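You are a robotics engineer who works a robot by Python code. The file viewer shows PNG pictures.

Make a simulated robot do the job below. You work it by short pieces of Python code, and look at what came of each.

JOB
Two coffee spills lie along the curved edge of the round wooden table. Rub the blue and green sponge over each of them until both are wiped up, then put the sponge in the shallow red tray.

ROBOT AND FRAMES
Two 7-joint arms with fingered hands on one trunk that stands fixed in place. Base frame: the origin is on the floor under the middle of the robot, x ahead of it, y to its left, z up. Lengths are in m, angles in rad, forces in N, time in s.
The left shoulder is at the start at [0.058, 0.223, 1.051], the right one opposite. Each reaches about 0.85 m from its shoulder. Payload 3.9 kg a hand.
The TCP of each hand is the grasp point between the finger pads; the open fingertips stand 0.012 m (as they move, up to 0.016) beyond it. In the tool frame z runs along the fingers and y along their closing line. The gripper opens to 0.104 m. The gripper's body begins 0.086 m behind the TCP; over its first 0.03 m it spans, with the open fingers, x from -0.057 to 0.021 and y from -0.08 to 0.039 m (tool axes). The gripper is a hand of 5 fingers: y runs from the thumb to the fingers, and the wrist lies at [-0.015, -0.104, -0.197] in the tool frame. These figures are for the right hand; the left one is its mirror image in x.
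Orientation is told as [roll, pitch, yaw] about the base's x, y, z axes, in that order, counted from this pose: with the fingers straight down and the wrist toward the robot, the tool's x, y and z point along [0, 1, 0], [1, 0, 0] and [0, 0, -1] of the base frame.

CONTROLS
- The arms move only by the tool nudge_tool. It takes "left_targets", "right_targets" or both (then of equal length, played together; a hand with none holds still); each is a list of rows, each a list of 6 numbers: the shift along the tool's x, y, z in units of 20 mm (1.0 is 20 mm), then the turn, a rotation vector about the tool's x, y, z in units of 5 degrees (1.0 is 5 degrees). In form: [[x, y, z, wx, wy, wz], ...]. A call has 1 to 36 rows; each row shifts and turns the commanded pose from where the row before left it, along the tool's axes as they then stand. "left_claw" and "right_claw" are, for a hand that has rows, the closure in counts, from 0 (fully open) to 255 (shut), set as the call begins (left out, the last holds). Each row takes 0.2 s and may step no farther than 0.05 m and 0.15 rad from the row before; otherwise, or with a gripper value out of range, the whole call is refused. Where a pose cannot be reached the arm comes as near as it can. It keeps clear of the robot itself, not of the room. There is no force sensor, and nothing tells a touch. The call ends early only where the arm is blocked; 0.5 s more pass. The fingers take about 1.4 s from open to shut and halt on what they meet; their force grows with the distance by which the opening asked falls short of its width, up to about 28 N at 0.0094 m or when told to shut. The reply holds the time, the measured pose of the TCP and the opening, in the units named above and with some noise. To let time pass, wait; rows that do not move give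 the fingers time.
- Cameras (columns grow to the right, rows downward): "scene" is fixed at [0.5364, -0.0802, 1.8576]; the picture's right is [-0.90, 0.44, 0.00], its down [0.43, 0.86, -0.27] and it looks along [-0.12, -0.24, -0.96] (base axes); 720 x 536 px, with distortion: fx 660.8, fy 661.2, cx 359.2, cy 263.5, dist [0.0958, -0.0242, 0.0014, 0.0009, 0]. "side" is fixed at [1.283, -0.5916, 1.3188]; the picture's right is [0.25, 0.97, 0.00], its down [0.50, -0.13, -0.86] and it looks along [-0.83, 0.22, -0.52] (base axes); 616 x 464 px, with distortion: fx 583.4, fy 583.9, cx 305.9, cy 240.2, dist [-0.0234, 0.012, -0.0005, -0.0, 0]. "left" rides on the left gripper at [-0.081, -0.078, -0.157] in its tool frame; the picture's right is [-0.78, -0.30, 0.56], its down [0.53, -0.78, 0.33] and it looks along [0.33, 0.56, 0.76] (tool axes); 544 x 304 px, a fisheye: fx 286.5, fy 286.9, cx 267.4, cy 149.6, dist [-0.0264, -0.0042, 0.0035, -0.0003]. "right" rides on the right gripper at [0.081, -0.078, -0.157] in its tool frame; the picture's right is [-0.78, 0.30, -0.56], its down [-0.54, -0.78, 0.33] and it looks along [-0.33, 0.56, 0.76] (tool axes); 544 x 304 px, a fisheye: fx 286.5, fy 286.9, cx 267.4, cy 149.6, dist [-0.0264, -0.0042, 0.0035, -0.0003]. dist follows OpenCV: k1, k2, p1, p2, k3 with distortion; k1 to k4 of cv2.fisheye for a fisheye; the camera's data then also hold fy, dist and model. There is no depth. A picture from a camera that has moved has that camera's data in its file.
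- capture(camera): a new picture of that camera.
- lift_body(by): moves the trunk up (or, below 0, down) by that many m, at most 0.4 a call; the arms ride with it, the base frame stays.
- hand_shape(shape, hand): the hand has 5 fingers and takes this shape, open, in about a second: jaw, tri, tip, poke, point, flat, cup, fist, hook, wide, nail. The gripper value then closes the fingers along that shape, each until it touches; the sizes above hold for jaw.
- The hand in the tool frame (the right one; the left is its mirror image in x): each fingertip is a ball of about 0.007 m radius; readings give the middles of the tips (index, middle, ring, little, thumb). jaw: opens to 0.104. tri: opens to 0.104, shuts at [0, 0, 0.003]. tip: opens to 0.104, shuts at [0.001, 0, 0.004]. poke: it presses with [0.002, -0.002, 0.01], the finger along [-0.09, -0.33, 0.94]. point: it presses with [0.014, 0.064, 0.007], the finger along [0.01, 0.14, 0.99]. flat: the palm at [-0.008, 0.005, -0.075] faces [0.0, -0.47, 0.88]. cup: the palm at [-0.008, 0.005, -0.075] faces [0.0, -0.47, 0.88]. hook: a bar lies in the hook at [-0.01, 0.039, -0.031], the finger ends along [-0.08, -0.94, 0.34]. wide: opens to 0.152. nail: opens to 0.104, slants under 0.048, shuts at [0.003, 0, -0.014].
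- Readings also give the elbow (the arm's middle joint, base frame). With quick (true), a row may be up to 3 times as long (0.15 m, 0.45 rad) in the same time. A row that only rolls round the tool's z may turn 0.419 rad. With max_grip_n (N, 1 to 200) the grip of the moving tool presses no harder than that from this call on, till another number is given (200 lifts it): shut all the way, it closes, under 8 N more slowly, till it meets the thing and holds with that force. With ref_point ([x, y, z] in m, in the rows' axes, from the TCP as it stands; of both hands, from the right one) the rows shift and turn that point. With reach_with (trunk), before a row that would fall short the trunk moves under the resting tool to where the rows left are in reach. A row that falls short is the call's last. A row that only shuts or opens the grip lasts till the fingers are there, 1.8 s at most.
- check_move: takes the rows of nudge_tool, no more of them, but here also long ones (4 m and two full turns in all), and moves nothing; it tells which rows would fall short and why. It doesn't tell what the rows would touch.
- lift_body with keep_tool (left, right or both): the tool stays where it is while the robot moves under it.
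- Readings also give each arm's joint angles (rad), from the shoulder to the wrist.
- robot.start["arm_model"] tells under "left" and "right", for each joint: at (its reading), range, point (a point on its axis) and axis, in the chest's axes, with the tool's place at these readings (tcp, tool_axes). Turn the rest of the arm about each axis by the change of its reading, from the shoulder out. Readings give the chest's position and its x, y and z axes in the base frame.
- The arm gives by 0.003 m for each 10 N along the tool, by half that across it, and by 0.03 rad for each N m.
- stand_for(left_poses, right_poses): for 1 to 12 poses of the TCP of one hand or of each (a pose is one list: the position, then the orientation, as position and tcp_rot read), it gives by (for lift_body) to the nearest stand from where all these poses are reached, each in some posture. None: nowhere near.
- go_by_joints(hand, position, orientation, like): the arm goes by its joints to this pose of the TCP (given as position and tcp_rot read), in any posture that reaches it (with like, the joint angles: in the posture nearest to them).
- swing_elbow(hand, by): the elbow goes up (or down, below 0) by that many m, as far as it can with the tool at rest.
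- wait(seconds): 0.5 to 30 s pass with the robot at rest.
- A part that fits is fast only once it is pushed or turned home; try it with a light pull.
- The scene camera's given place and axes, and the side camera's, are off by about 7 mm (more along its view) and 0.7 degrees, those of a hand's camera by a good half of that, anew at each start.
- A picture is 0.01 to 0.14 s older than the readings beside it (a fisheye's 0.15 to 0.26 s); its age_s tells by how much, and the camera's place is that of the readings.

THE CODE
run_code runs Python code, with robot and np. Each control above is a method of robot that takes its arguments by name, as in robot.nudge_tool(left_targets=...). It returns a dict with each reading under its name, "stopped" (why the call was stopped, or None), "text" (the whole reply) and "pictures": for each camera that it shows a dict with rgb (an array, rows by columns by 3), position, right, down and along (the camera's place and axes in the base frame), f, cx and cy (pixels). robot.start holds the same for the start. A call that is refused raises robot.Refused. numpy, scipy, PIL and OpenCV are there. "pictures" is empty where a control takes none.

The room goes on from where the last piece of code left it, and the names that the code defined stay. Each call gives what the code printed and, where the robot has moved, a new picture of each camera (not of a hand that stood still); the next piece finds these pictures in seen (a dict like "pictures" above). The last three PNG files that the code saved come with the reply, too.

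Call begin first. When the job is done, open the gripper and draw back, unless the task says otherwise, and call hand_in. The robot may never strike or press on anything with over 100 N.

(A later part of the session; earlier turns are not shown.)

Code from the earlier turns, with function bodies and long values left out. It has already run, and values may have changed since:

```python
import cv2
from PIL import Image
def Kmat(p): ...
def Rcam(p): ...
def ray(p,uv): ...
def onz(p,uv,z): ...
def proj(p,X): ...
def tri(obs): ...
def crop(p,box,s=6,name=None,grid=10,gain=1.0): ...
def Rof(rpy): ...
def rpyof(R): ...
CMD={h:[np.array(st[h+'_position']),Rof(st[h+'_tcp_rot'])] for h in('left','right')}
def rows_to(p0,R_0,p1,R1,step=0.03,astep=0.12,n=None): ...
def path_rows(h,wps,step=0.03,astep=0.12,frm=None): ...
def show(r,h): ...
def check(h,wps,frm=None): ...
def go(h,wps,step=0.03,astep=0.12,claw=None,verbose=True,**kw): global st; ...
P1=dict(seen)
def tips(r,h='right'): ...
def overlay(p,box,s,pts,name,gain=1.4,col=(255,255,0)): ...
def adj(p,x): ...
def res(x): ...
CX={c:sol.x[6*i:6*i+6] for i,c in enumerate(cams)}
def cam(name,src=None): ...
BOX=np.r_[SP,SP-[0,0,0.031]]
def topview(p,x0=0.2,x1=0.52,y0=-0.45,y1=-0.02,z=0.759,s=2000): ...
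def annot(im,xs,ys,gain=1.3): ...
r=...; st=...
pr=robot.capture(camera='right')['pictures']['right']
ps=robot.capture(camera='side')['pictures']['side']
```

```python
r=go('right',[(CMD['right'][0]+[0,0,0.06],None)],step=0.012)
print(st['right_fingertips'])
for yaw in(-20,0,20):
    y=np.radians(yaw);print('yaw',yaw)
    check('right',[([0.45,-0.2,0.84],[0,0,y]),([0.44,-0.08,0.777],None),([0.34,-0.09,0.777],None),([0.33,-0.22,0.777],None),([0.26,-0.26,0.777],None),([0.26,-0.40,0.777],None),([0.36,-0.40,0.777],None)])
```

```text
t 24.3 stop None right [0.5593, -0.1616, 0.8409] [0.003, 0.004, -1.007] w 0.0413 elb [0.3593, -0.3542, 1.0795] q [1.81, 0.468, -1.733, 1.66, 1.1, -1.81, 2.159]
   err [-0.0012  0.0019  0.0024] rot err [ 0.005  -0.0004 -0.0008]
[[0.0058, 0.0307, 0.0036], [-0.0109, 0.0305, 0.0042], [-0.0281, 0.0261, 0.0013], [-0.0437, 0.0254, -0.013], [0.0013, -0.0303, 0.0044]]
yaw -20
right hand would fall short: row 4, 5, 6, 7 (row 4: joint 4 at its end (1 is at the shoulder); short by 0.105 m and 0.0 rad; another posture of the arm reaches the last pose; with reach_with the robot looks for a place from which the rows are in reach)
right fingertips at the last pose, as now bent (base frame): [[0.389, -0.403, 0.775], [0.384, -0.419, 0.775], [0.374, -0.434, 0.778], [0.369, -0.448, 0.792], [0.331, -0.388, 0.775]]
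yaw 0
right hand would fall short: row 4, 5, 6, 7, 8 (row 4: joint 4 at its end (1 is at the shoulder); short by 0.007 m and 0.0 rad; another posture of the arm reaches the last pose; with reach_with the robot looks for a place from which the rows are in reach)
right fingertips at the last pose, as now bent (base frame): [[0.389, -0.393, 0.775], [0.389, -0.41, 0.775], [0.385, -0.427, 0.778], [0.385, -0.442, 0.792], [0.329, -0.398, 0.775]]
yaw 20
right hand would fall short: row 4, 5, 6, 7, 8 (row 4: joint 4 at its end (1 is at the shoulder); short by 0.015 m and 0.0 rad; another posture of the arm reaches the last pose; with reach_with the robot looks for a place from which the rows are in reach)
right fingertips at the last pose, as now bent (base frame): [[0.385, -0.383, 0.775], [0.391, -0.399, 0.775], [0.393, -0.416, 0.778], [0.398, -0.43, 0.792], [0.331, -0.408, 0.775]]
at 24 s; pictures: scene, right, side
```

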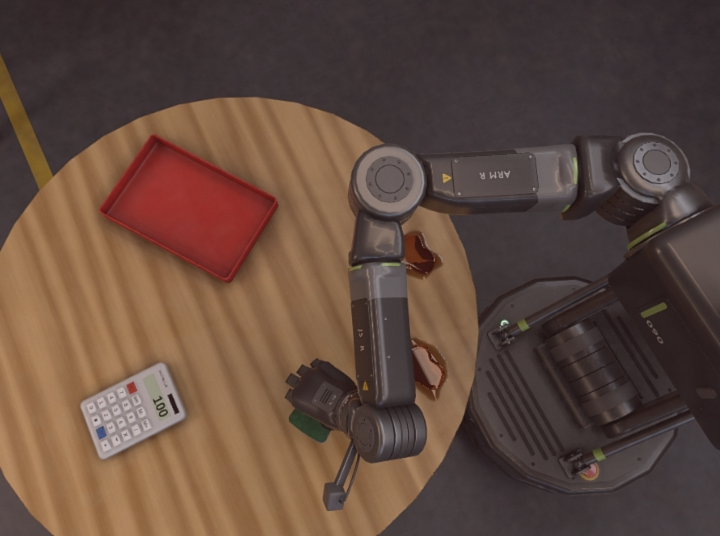

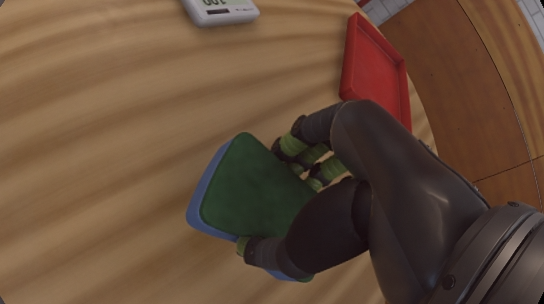

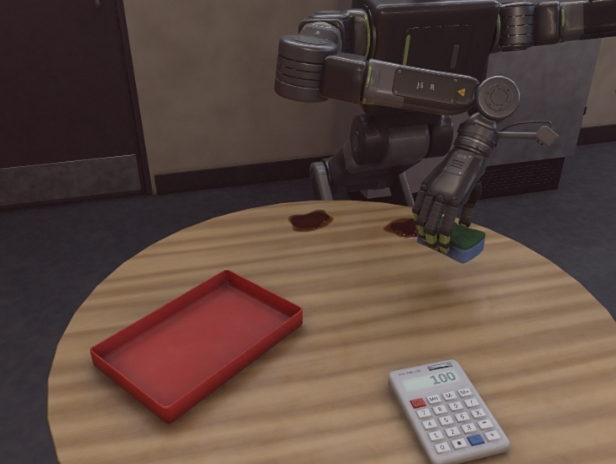

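```python
pts=[[0.44,-0.08],[0.34,-0.09],[0.33,-0.22],[0.26,-0.26],[0.26,-0.33],[0.26,-0.40],[0.36,-0.40]]
for yaw in(0,20,45,65,85):
    y=np.radians(yaw)
    r=robot.stand_for(right_poses=[p+[0.777,0,0,y] for p in pts]);print('yaw',yaw,r['text'])
for yaw in(45,65,85):
    y=np.radians(yaw);print('yaw',yaw)
    check('right',[([0.45,-0.2,0.84],[0,0,y]),([0.44,-0.08,0.777],None),([0.34,-0.09,0.777],None),([0.33,-0.22,0.777],None),([0.26,-0.26,0.777],None),([0.26,-0.40,0.777],None),([0.36,-0.40,0.777],None)])
```

```text
yaw 0 by: 0.1
yaw 20 by: 0.1
yaw 45 by: 0.1
yaw 65 by: 0.0
yaw 85 by: 0.0
yaw 45
right hand would fall short: row 6, 7, 8 (row 6: joint 4 at its end (1 is at the shoulder); short by 0.109 m and 0.0 rad; another posture of the arm reaches the last pose; with reach_with the robot looks for a place from which the rows are in reach)
right fingertips at the last pose, as now bent (base frame): [[0.376, -0.373, 0.775], [0.388, -0.385, 0.775], [0.397, -0.4, 0.778], [0.408, -0.411, 0.792], [0.337, -0.419, 0.775]]
yaw 65
every row is in reach
right fingertips at the last pose, as now bent (base frame): [[0.366, -0.369, 0.775], [0.382, -0.376, 0.775], [0.395, -0.387, 0.778], [0.409, -0.393, 0.792], [0.345, -0.425, 0.775]]
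yaw 85
every row is in reach
right fingertips at the last pose, as now bent (base frame): [[0.356, -0.368, 0.775], [0.373, -0.37, 0.775], [0.389, -0.375, 0.778], [0.404, -0.376, 0.792], [0.356, -0.428, 0.775]]
at 24 s; pictures: scene, side
```

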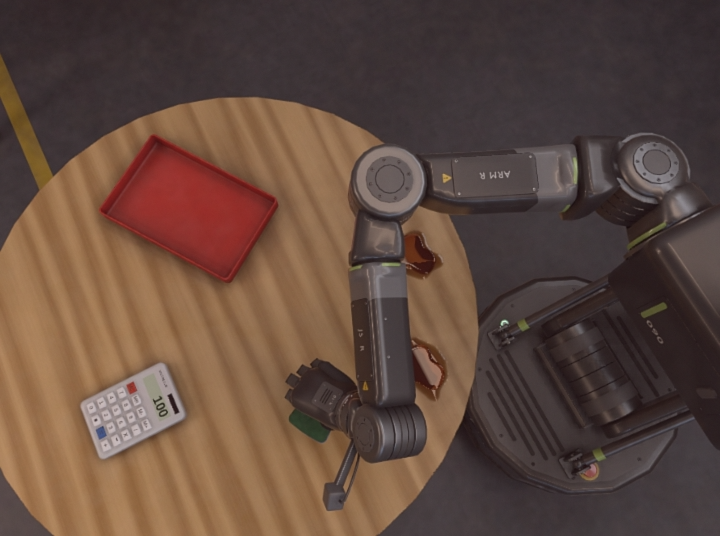

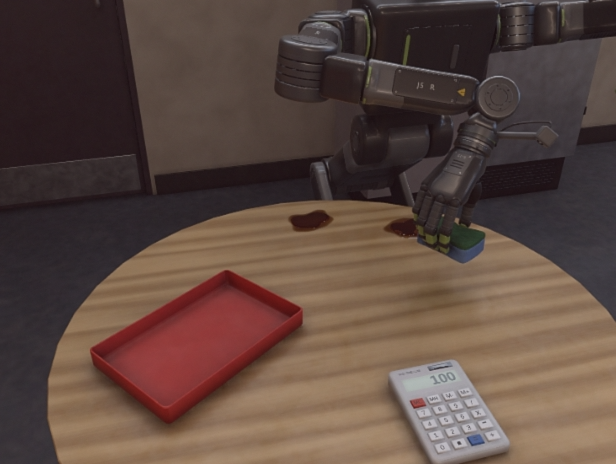

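```python
r=go('right',[([0.48,-0.2,0.85],[0,0,np.radians(20)])])
r=robot.lift_body(by=0.13);st=r;print(r['text'])
for h in('left','right'): CMD[h]=[np.array(r[h+'_position']),Rof(r[h+'_tcp_rot'])]
for yaw in(0,20,45,65):
    y=np.radians(yaw);print('yaw',yaw)
    check('right',[([0.45,-0.2,0.84],[0,0,y]),([0.44,-0.08,0.777],None),([0.34,-0.09,0.777],None),([0.33,-0.22,0.777],None),([0.26,-0.26,0.777],None),([0.26,-0.40,0.777],None),([0.36,-0.40,0.777],None)])
```

```text
t 27.4 stop None right [0.4783, -0.2001, 0.8526] [0.003, 0.0, 0.35] w 0.0413 elb [0.2255, -0.5053, 1.0799] q [1.895, 1.087, -1.794, 2.166, 1.103, -1.004, 0.89]
   err [-0.0017 -0.0001  0.0026] rot err [0.0028 0.001  0.0009]
t: 29.5
left_position: [0.4493, 0.2509, 1.1302]
left_tcp_rot: [-0.001, 0.0, 0.002]
left_width: 0.1037
left_shape: jaw
left_fingertips: [[-0.0056, 0.0575, 0.0031], [0.0114, 0.0593, 0.0044], [0.0284, 0.0599, 0.0011], [0.0437, 0.0556, -0.0188], [0.0005, -0.0595, 0.0013]]
left_joint angles: [1.424, 0.99, -0.871, 2.075, 1.19, -1.742, 0.899]
left_elbow: [0.2097, 0.4903, 1.1704]
right_position: [0.4797, -0.1989, 0.9813]
right_tcp_rot: [0.0, -0.002, 0.349]
right_width: 0.0413
right_shape: jaw
right_fingertips: [[0.0058, 0.0307, 0.0036], [-0.0109, 0.0305, 0.0042], [-0.0281, 0.0261, 0.0013], [-0.0437, 0.0254, -0.013], [0.0013, -0.0303, 0.0044]]
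right_joint angles: [1.216, 0.984, -1.15, 2.026, 1.033, -1.227, 0.668]
right_elbow: [0.2057, -0.4845, 1.1282]
trunk travel left (down, up): [-0.31, 0.082]
chest position: [-0.0205, 0.0, 1.1938]
chest axes: [[0.9996, 0.0, -0.0276], [0.0, 1.0, -0.0001], [0.0276, 0.0001, 0.9996]]
yaw 0
every row is in reach
right fingertips at the last pose, as now bent (base frame): [[0.389, -0.394, 0.774], [0.389, -0.411, 0.774], [0.385, -0.428, 0.777], [0.385, -0.443, 0.791], [0.329, -0.399, 0.774]]
yaw 20
every row is in reach
right fingertips at the last pose, as now bent (base frame): [[0.385, -0.384, 0.774], [0.391, -0.4, 0.774], [0.393, -0.417, 0.777], [0.398, -0.431, 0.791], [0.331, -0.409, 0.774]]
yaw 45
every row is in reach
right fingertips at the last pose, as now bent (base frame): [[0.376, -0.374, 0.774], [0.388, -0.386, 0.774], [0.398, -0.401, 0.777], [0.408, -0.412, 0.791], [0.337, -0.42, 0.774]]
yaw 65
every row is in reach
right fingertips at the last pose, as now bent (base frame): [[0.367, -0.37, 0.774], [0.382, -0.377, 0.774], [0.396, -0.388, 0.777], [0.409, -0.394, 0.791], [0.346, -0.426, 0.774]]
at 29 s; pictures: scene, right, left, side
```

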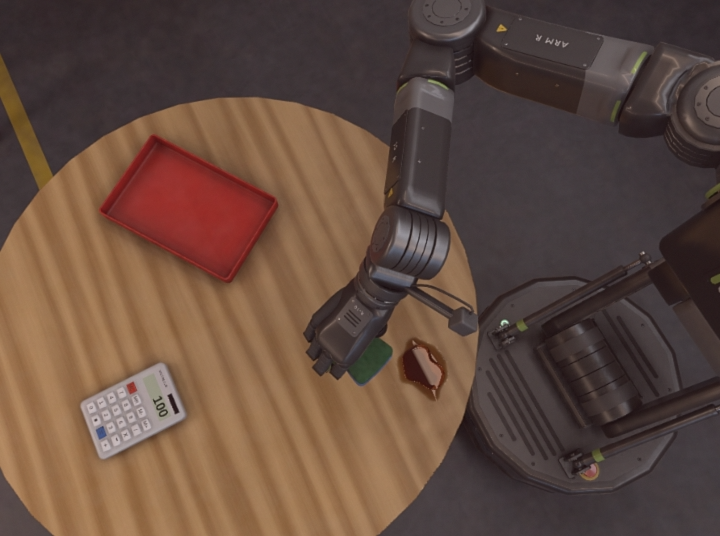

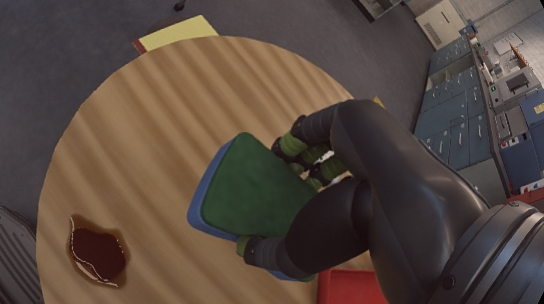

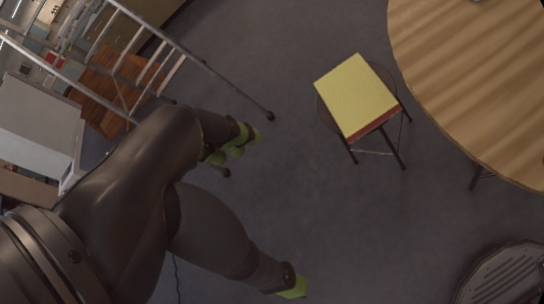

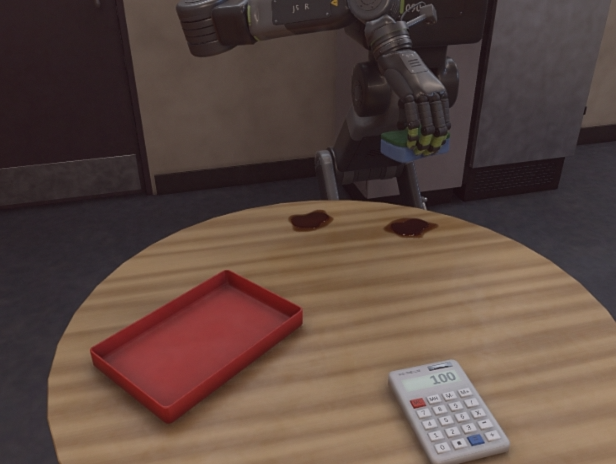

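```python
e=onz(cam('scene',P1),[(240,97),(150,111),(50,178),(400,156),(450,220),(475,290),(478,330),(474,378),(455,432),(443,458),(384,535),(50,535)],0.759)
A=np.c_[2*e[:,0],2*e[:,1],np.ones(len(e))];b=(e[:,:2]**2).sum(1);c=np.linalg.lstsq(A,b,rcond=None)[0]
TC=c[:2];TRAD=np.sqrt(c[2]+c[0]**2+c[1]**2);print('table',TC,TRAD)
def pol(th,r,z,yaw=None):
    t=np.radians(th);R=Rof([0,0,np.radians(th-90 if yaw is None else yaw)])
    p=np.array([TC[0]+r*np.cos(t),TC[1]+r*np.sin(t),z])+0.003*R[:,0]
    return (p,R)
for nm,q in dict(s2=[(0.386,-0.093),(0.345,-0.125),(0.34,-0.15),(0.375,-0.202),(0.41,-0.185),(0.422,-0.147)],s1=[(0.305,-0.283),(0.265,-0.29),(0.26,-0.305),(0.268,-0.36),(0.33,-0.372),(0.341,-0.345)]).items():
    d=np.array(q)-TC;print(nm,np.degrees(np.arctan2(d[:,1],d[:,0])),np.linalg.norm(d,axis=1))
r=go('right',[pol(122,0.333,0.84),pol(122,0.333,0.80)])
r=go('right',[pol(122,0.333,0.785)],step=0.005)
```

```text
table [ 0.6318 -0.3683] 0.4200274570812569
s2 [131.7556 139.6863 143.194  147.0669 140.4226 133.4666] [0.3691 0.3761 0.3644 0.306  0.2878 0.305 ]
s1 [ 165.3644  167.9438  170.3316  178.6864 -179.3056  175.4108] [0.3378 0.3751 0.3772 0.3639 0.3018 0.2917]
t 31.7 stop None right [0.4527, -0.0832, 0.8005] [-0.001, 0.003, 0.556] w 0.0413 elb [0.2269, -0.4164, 1.0291] q [0.908, 0.684, -1.33, 1.855, 0.609, -0.988, 0.7]
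   err [-0.001   0.0002  0.0005] rot err [-0.0024  0.002  -0.0025]
t 32.7 stop None right [0.4528, -0.0839, 0.7857] [-0.003, 0.003, 0.556] w 0.0413 elb [0.222, -0.4127, 1.0274] q [0.895, 0.674, -1.358, 1.82, 0.585, -0.948, 0.71]
   err [-0.0009 -0.0005  0.0007] rot err [-0.0041  0.001  -0.0025]
at 33 s; pictures: scene, right, side
```

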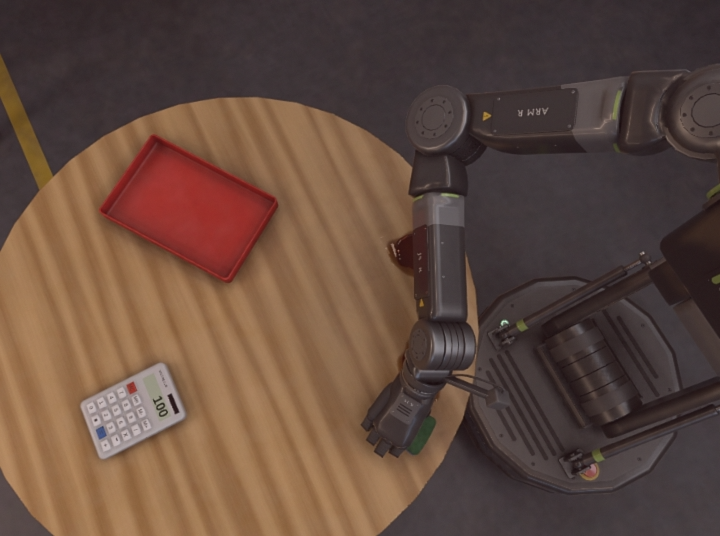

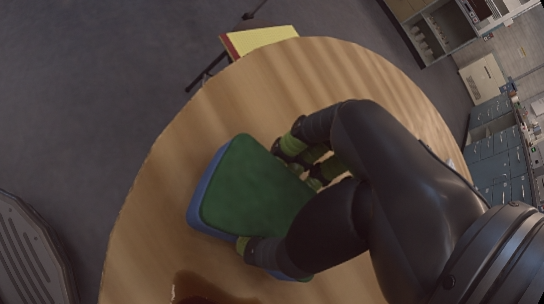

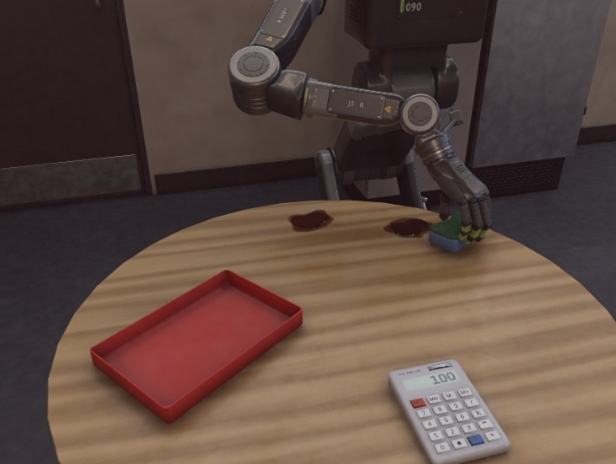

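```python
def gmask(im):
    im=im.astype(float);R_,G_,B_=im[...,0],im[...,1],im[...,2]
    return (G_>R_*1.2)&(G_>B_*1.15)&(G_<110), (B_>R_*1.15)&(B_>G_*1.1)
def spstat(p):
    g,b=gmask(p['rgb']);m=np.zeros_like(g);m[115:250,170:265]=1
    out=[]
    for k in(g&m,b&m):
        y,x=np.nonzero(k);out+=[round(x.mean(),2),round(y.mean(),2),len(x)]
    return out
ims=[];ims2=[]
for z in(0.785,0.782,0.780,0.778,0.776):
    r=go('right',[pol(122,0.333,z)],verbose=False)
    pr=robot.capture(camera='right')['pictures']['right'];ps=robot.capture(camera='side')['pictures']['side']
    print(z,r['right_position'],r['right_tcp_rot'],r['right_width'],spstat(pr))
    if z in(0.785,0.780,0.776):
        ims.append(crop(pr,(170,115,330,290),3,gain=1.4));ims2.append(crop(ps,(420,195,500,270),6,gain=1.4))
Image.fromarray(np.vstack([np.hstack(ims),np.hstack(ims2)])).save('a.png')
```

```text
0.785 [0.4527, -0.0838, 0.7858] [-0.003, 0.003, 0.556] 0.0413 [np.float64(237.35), np.float64(188.47), 4723, np.float64(205.35), np.float64(197.81), 1045]
0.782 [0.4525, -0.0828, 0.7833] [-0.003, 0.003, 0.556] 0.0413 [np.float64(236.46), np.float64(188.44), 4767, np.float64(204.18), np.float64(197.95), 999]
0.78 [0.4525, -0.0836, 0.782] [-0.003, 0.003, 0.556] 0.0413 [np.float64(236.83), np.float64(188.94), 4646, np.float64(204.94), np.float64(198.44), 992]
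0.778 [0.4529, -0.082, 0.7797] [-0.003, 0.003, 0.556] 0.0414 [np.float64(236.62), np.float64(188.29), 4702, np.float64(204.23), np.float64(197.35), 981]
0.776 [0.4522, -0.0838, 0.7788] [-0.003, 0.001, 0.556] 0.0414 [np.float64(237.27), np.float64(187.76), 4651, np.float64(205.23), np.float64(196.65), 984]
at 35 s; pictures: scene, right, side, a.png
```

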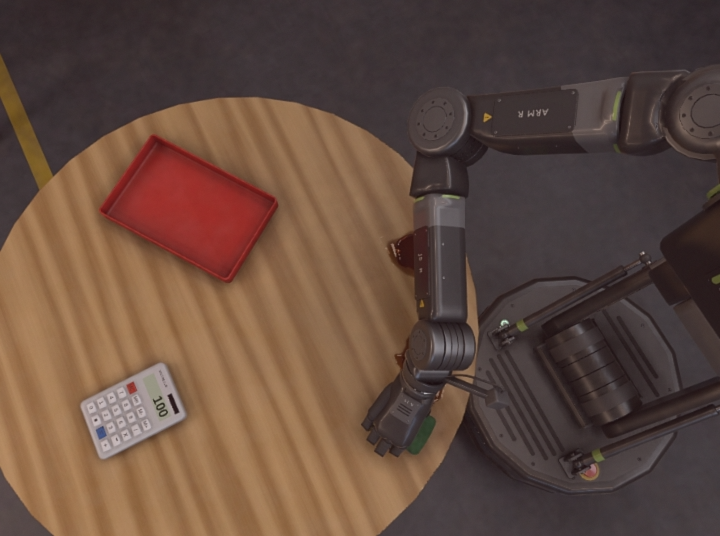

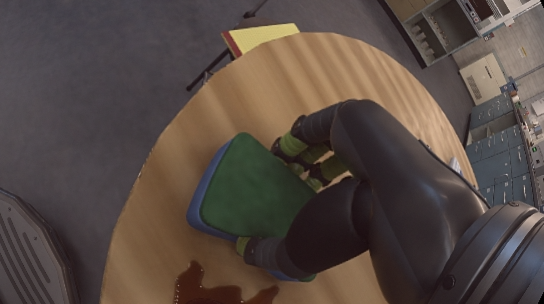

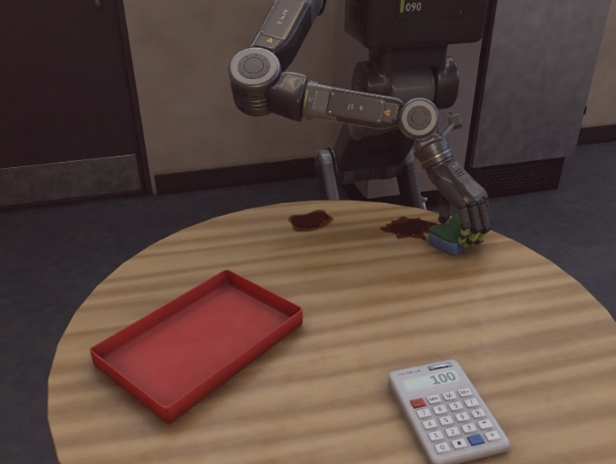

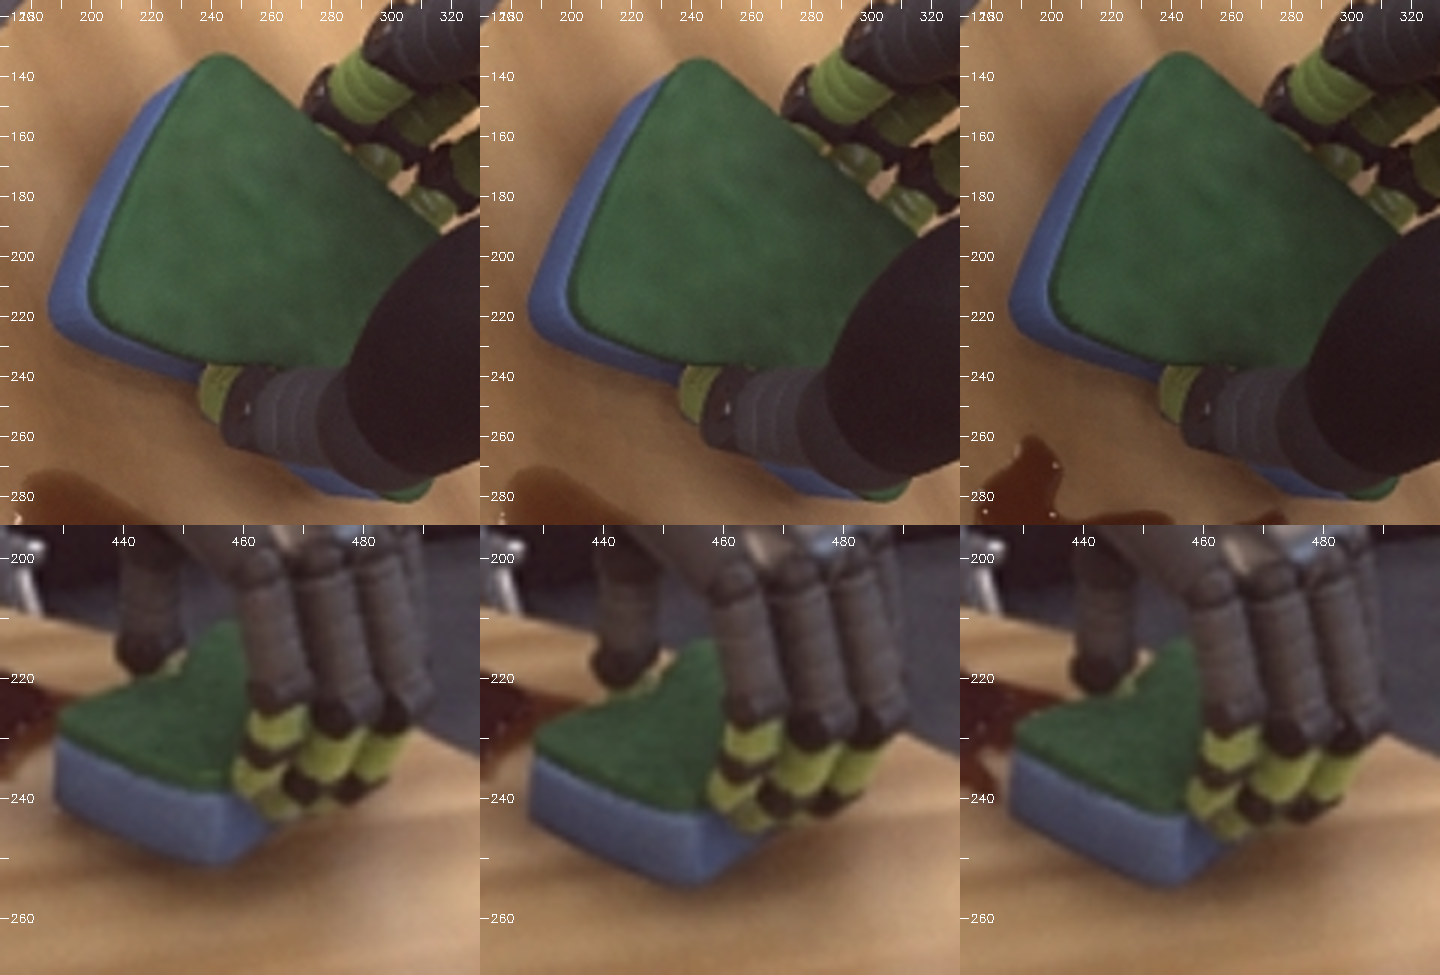

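```python
ZW=0.776
def arc(t0,t1,r,z,d=2.0,yaw=None):
    n=max(1,int(np.ceil(abs(t1-t0)/d)));return [pol(t,r,z,yaw) for t in np.linspace(t0,t1,n+1)[1:]]
r=go('right',arc(122,154,0.333,ZW))
print(st['right_fingertips'])
pr=robot.capture(camera='right')['pictures']['right'];ps=robot.capture(camera='side')['pictures']['side']
print(spstat(pr))
crop(ps,(270,170,500,290),5,'a.png',gain=1.3);
```

```text
t 38.7 stop None right [0.3292, -0.2214, 0.7773] [0.0, 0.001, 1.116] w 0.0414 elb [0.1206, -0.5252, 1.1174] q [0.969, 1.223, -1.621, 2.026, 1.295, -0.485, -0.36]
   err [-0.0006 -0.0004  0.0013] rot err [-0.0009  0.0004 -0.001 ]
[[0.0058, 0.0307, 0.0036], [-0.0109, 0.0305, 0.0042], [-0.0281, 0.0261, 0.0013], [-0.0437, 0.0254, -0.013], [0.0008, -0.0281, 0.0039]]
[np.float64(238.09), np.float64(183.71), 3901, np.float64(205.74), np.float64(184.1), 718]
at 39 s; pictures: scene, right, side, a.png
```

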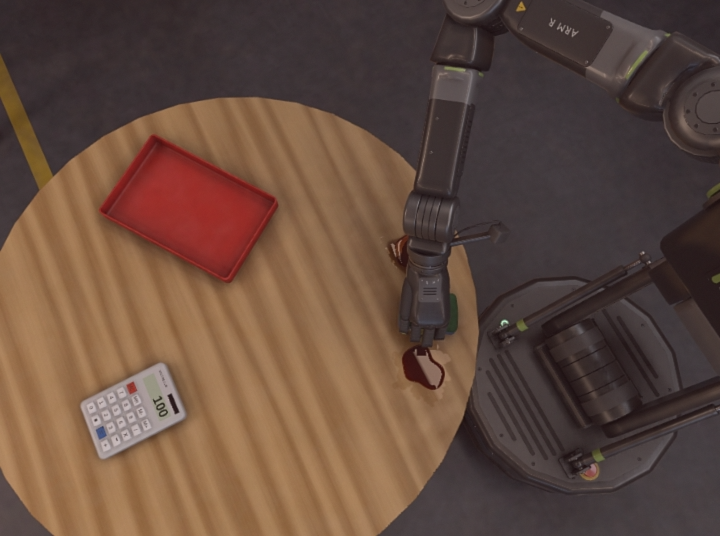

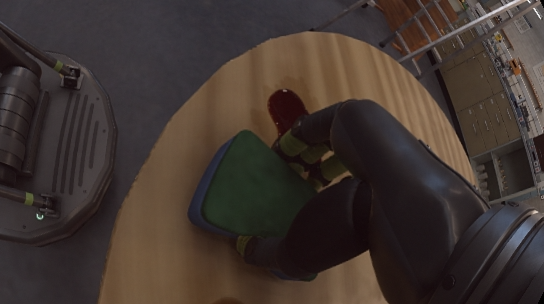

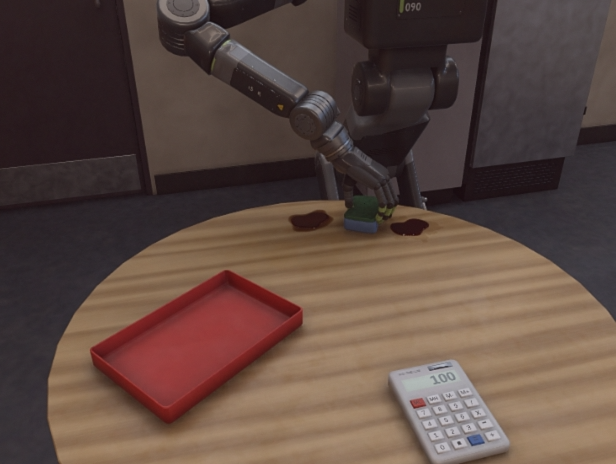

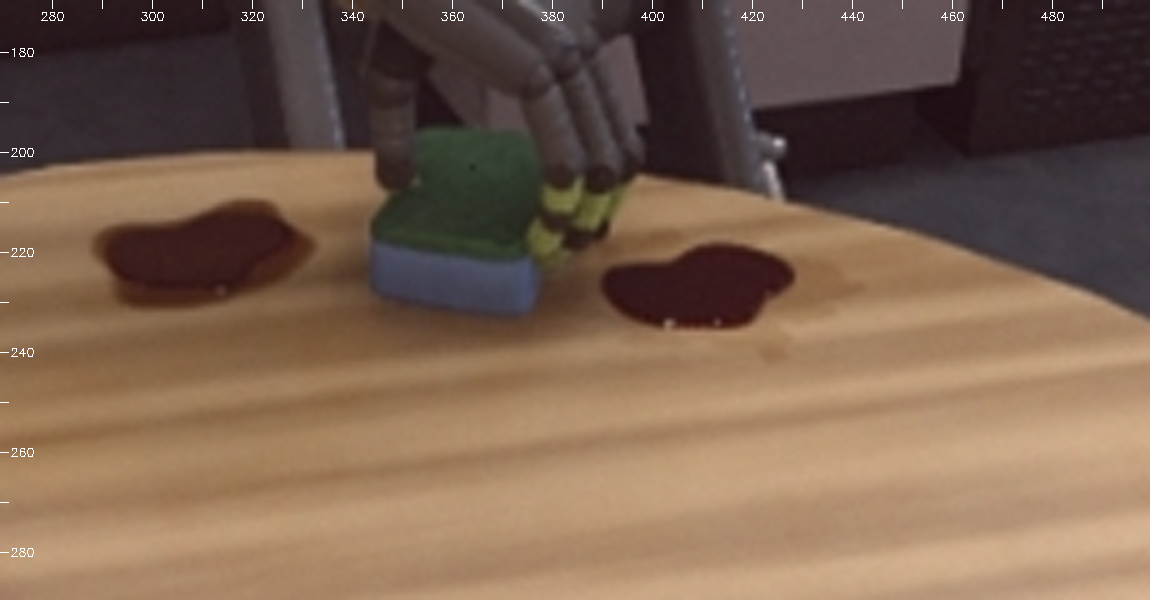

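```python
for i in range(2):
    r=go('right',arc(154,124,0.333,ZW)+arc(124,154,0.333,ZW))
    print(st['right_fingertips'])
pr=robot.capture(camera='right')['pictures']['right'];ps=robot.capture(camera='side')['pictures']['side'];pc=robot.capture(camera='scene')['pictures']['scene']
print(spstat(pr))
crop(ps,(270,170,500,290),5,'a.png',gain=1.3);
Image.fromarray(annot(*topview(adj(pc,CX['scene'])))).save('b.png')
```

```text
t 45.1 stop None right [0.3295, -0.2214, 0.7776] [-0.001, -0.005, 1.114] w 0.0418 elb [0.1268, -0.5253, 1.1239] q [1.028, 1.225, -1.689, 2.03, 1.297, -0.461, -0.347]
   err [-0.0003 -0.0004  0.0016] rot err [ 0.0041 -0.0031 -0.003 ]
[[0.0058, 0.0307, 0.0036], [-0.0109, 0.0305, 0.0042], [-0.0281, 0.0261, 0.0013], [-0.0437, 0.0254, -0.013], [0.0011, -0.0305, 0.0038]]
t 51.6 stop None right [0.3285, -0.2207, 0.7783] [-0.003, -0.003, 1.114] w 0.0418 elb [0.1288, -0.5253, 1.1245] q [1.031, 1.22, -1.698, 2.023, 1.293, -0.457, -0.346]
   err [-0.0013  0.0003  0.0023] rot err [ 0.0014 -0.004  -0.003 ]
[[0.0058, 0.0307, 0.0036], [-0.0109, 0.0305, 0.0042], [-0.0281, 0.0261, 0.0013], [-0.0437, 0.0254, -0.013], [0.0011, -0.0305, 0.0038]]
[np.float64(237.19), np.float64(185.79), 3843, np.float64(205.07), np.float64(185.65), 700]
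at 52 s; pictures: scene, side, a.png, b.png
```

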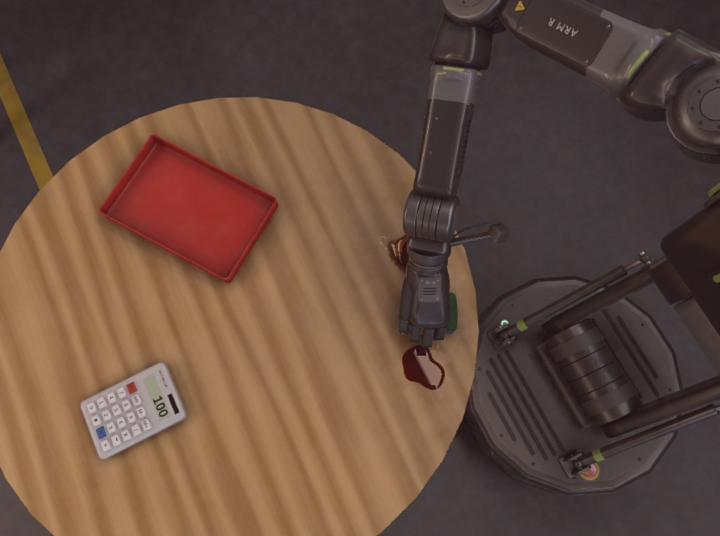

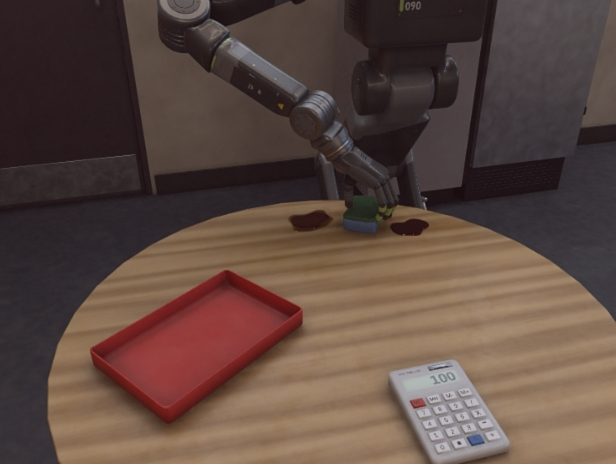

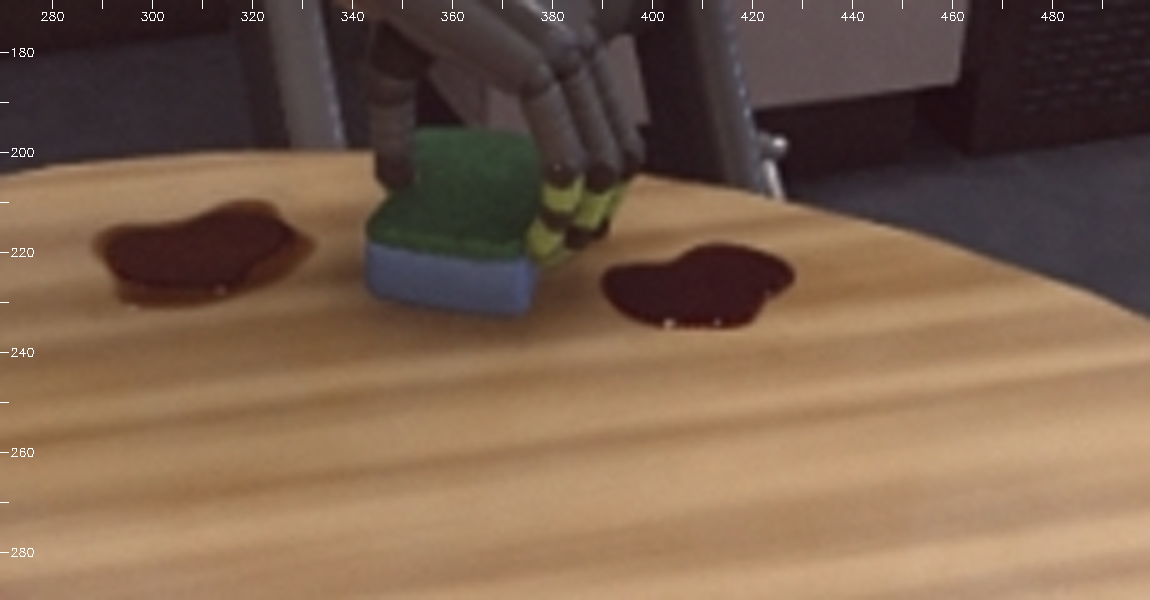

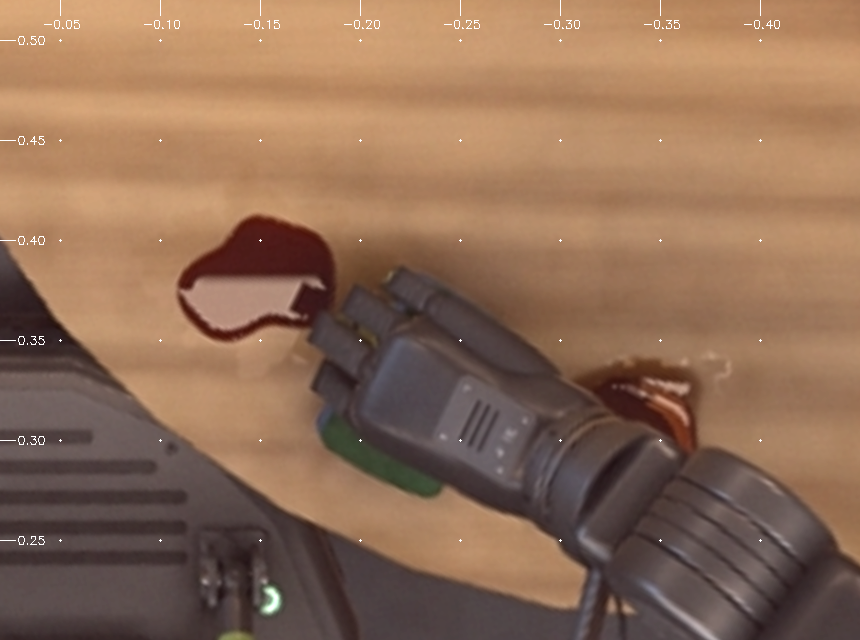

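```python
r=go('right',[pol(154,0.333,0.82),([0.46,-0.27,0.88],[0,0,np.radians(30)])])
def look(tag=''):
    global LK
    LK={c:robot.capture(camera=c)['pictures'][c] for c in('right','side','scene')}
    crop(LK['side'],(270,170,500,290),5,'a.png',gain=1.3)
    Image.fromarray(annot(*topview(adj(LK['scene'],CX['scene'])))).save('b.png')
    crop(LK['right'],(0,0,400,304),3,'c.png',gain=1.3)
look()
```

```text
t 54.3 stop None right [0.46, -0.2699, 0.8816] [-0.001, -0.001, 0.525] w 0.0416 elb [0.1447, -0.5214, 1.1483] q [1.255, 1.203, -1.532, 1.932, 1.145, -0.728, 0.337]
   err [0.     0.0001 0.0016] rot err [-0.0004 -0.0014  0.0014]
at 54 s; pictures: scene, right, side, a.png, b.png, c.png
```

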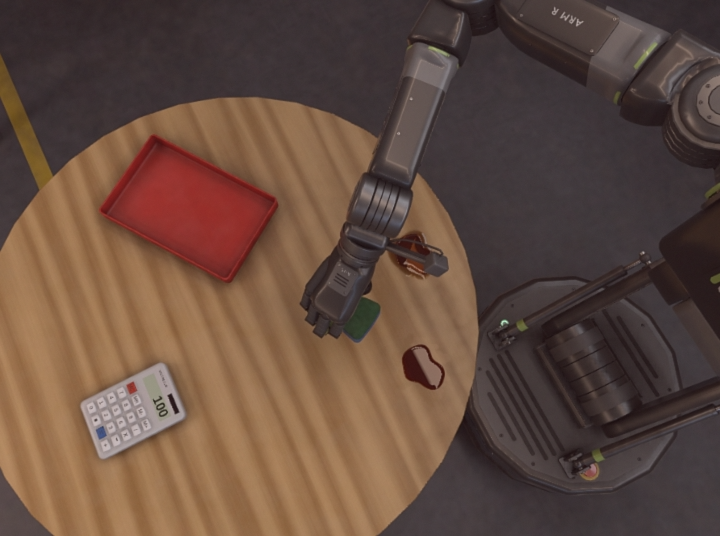

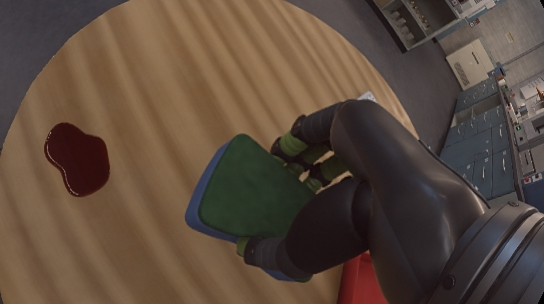

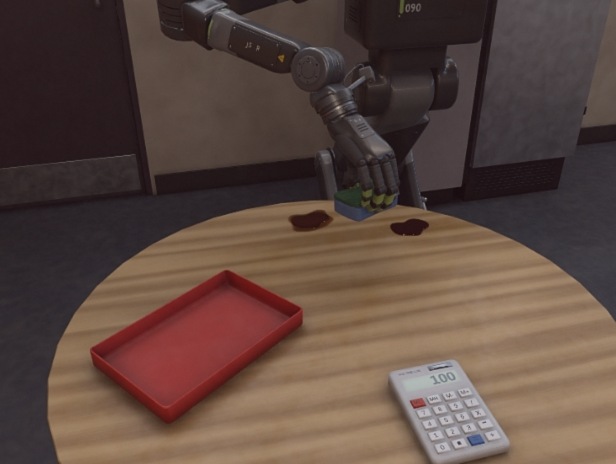

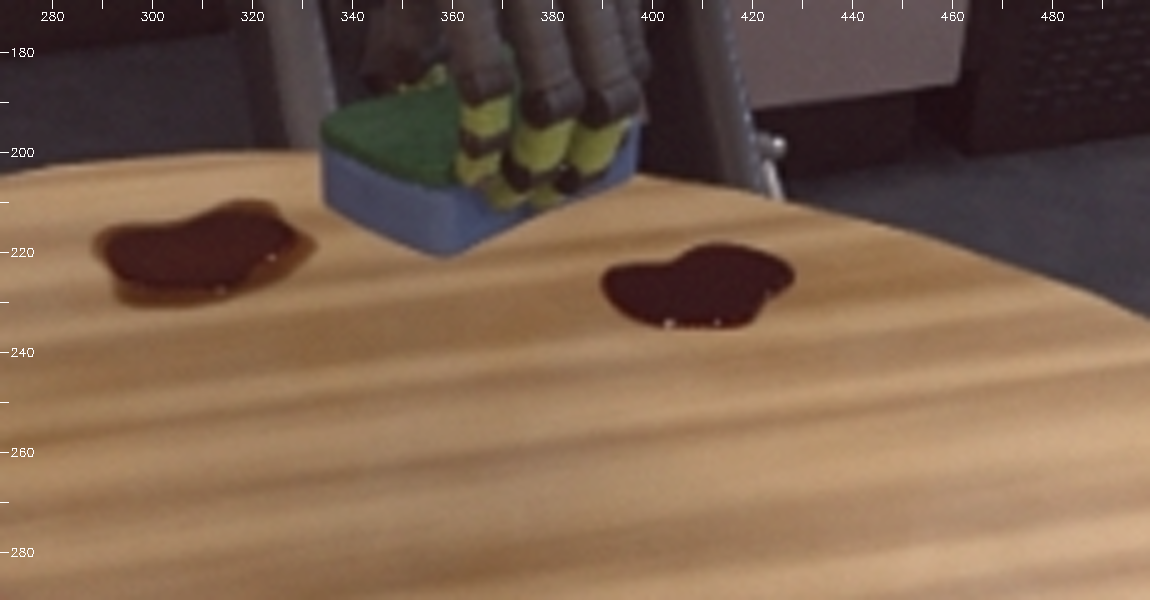

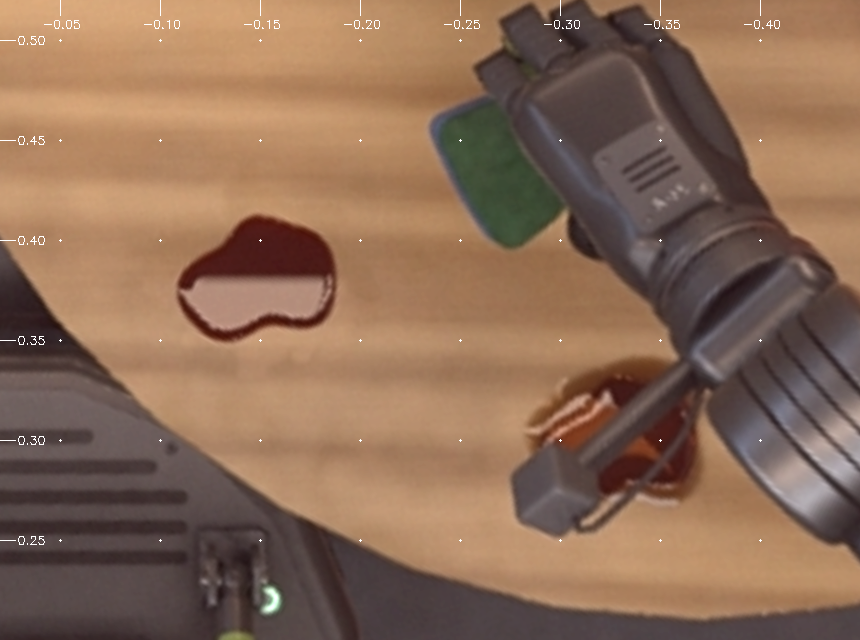

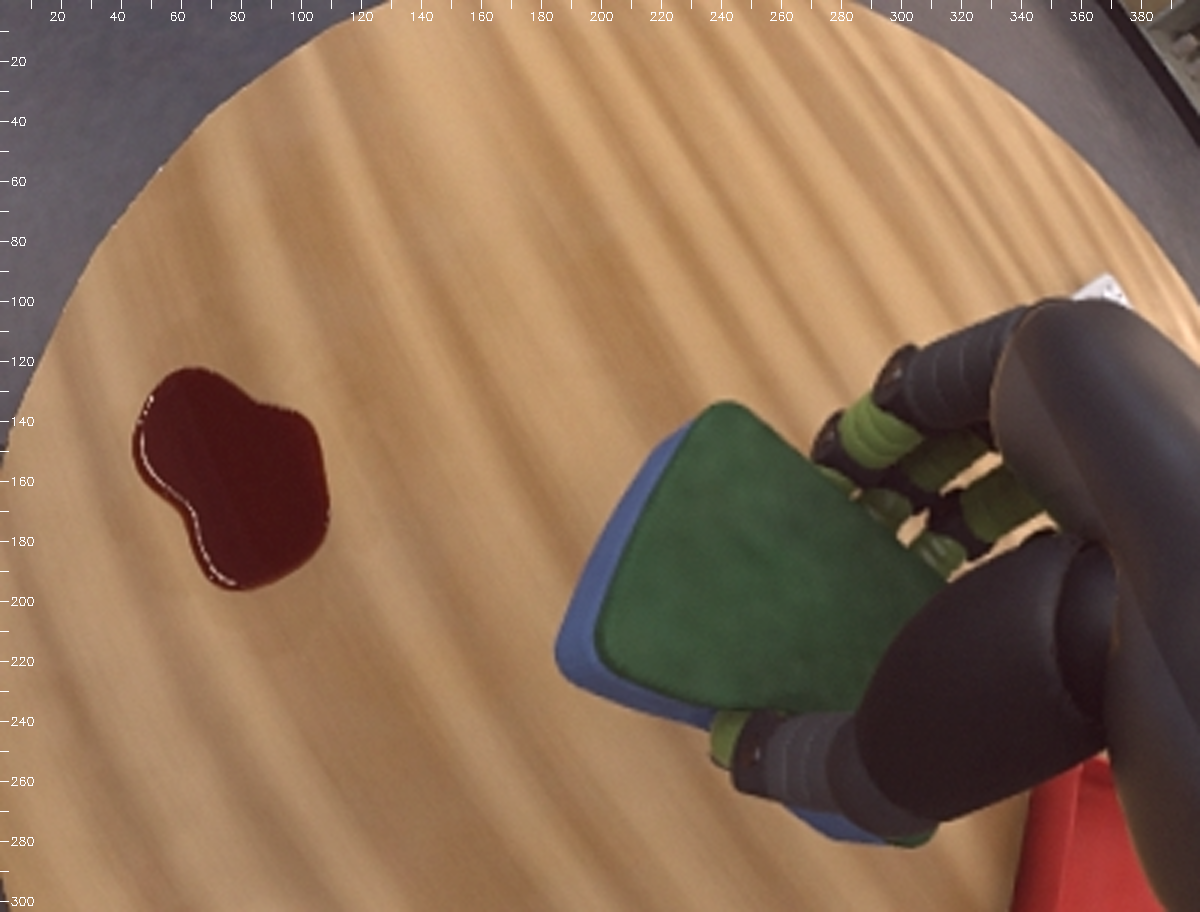

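```python
r=go('right',[pol(139,0.335,0.81),pol(139,0.335,0.785)])
for z in(0.780,0.776,0.774,0.772):
    r=go('right',[pol(139,0.335,z)],verbose=False);r=robot.wait(seconds=0.5)
    pr=robot.capture(camera='right')['pictures']['right']
    print(z,r['right_position'],r['right_tcp_rot'],r['right_width'],r['right_fingertips'][0],r['right_fingertips'][4],np.array(spstat(pr)))
ps=robot.capture(camera='side')['pictures']['side']
crop(ps,(360,180,460,260),10,'a.png',gain=1.4);
```

```text
t 56.5 stop None right [0.3756, -0.1461, 0.7866] [-0.001, 0.003, 0.852] w 0.0416 elb [0.1817, -0.4848, 1.0864] q [1.026, 0.986, -1.62, 2.033, 0.747, -0.656, 0.463]
   err [-0.0011  0.0005  0.0016] rot err [-0.0029  0.0012 -0.0032]
0.78 [0.3764, -0.1458, 0.7814] [-0.001, 0.003, 0.852] 0.0416 [0.0058, 0.0307, 0.0036] [0.0011, -0.0305, 0.0038] [ 237.26  186.86 4256.    203.36  187.09  695.  ]
0.776 [0.3753, -0.1469, 0.7785] [-0.003, 0.003, 0.852] 0.0416 [0.0058, 0.0307, 0.0036] [0.0011, -0.0305, 0.0038] [ 237.62  184.6  3979.    205.19  185.13  688.  ]
0.774 [0.3756, -0.1467, 0.7767] [-0.007, 0.0, 0.851] 0.0416 [0.0058, 0.0307, 0.0036] [0.0011, -0.0305, 0.0038] [ 238.83  184.15 3959.    206.8   184.31  767.  ]
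0.772 [0.3762, -0.1464, 0.7753] [-0.007, -0.002, 0.851] 0.0415 [0.0058, 0.0307, 0.0036] [0.0011, -0.0305, 0.0038] [ 239.53  183.66 3615.    207.68  184.09  802.  ]
at 61 s; pictures: scene, right, side, a.png
```

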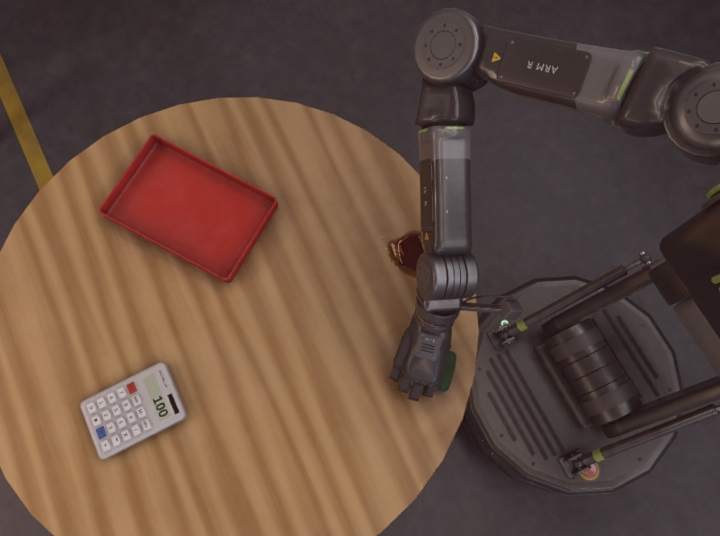

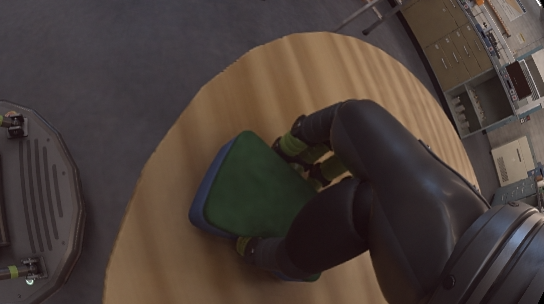

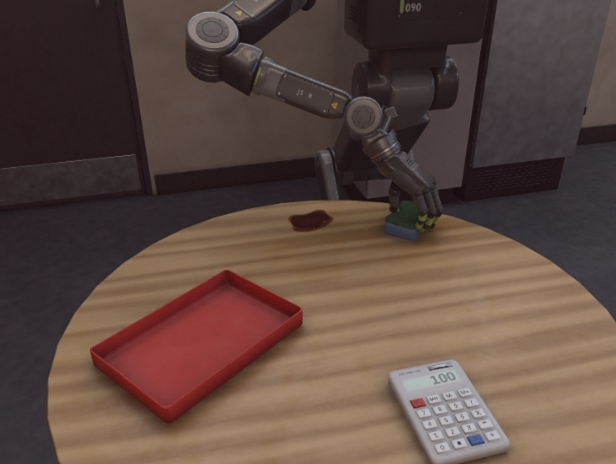

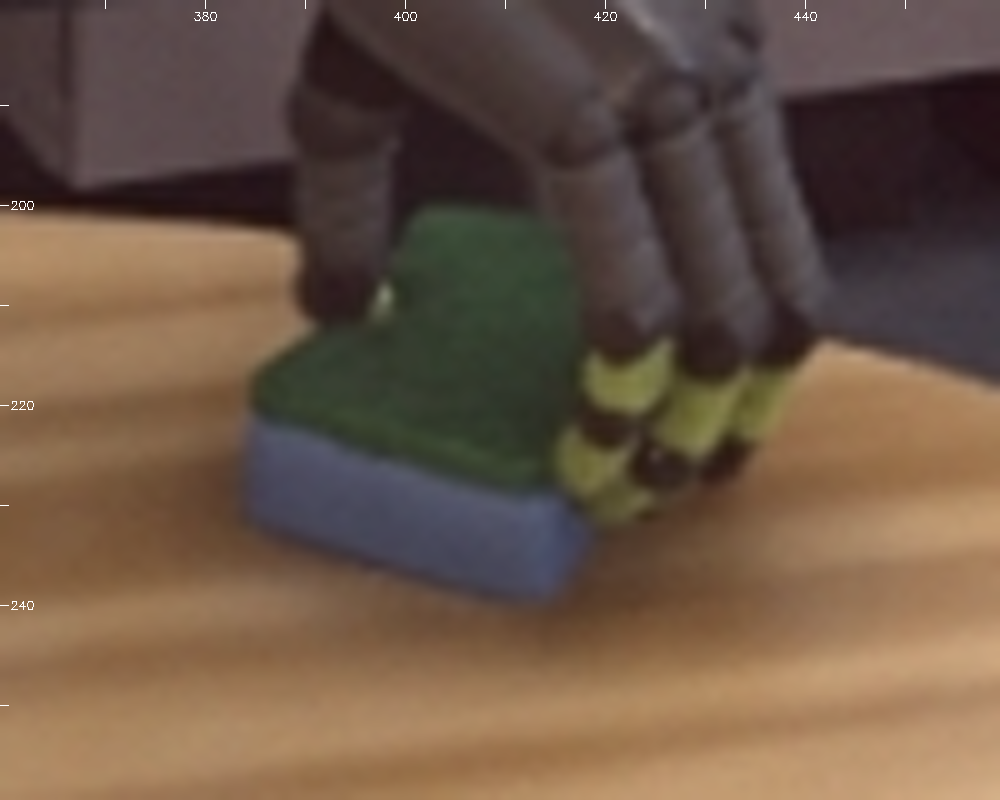

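```python
ZW=0.772
r=go('right',arc(139,130,0.335,ZW)+arc(130,148,0.335,ZW)+arc(148,130,0.335,ZW)+arc(130,156,0.335,ZW))
print(st['right_fingertips'])
look()
```

```text
t 68.6 stop None right [0.3223, -0.2302, 0.7755] [0.002, -0.004, 1.156] w 0.0415 elb [0.1314, -0.5246, 1.1441] q [1.222, 1.23, -1.93, 2.014, 1.428, -0.387, -0.475]
   err [-0.0007  0.0007  0.0035] rot err [0.0045 0.0002 0.0041]
[[0.0054, 0.0298, 0.0036], [-0.0109, 0.0305, 0.0042], [-0.0281, 0.0261, 0.0013], [-0.0437, 0.0254, -0.013], [0.0007, -0.0296, 0.0043]]
at 69 s; pictures: scene, right, side, a.png, b.png, c.png
```

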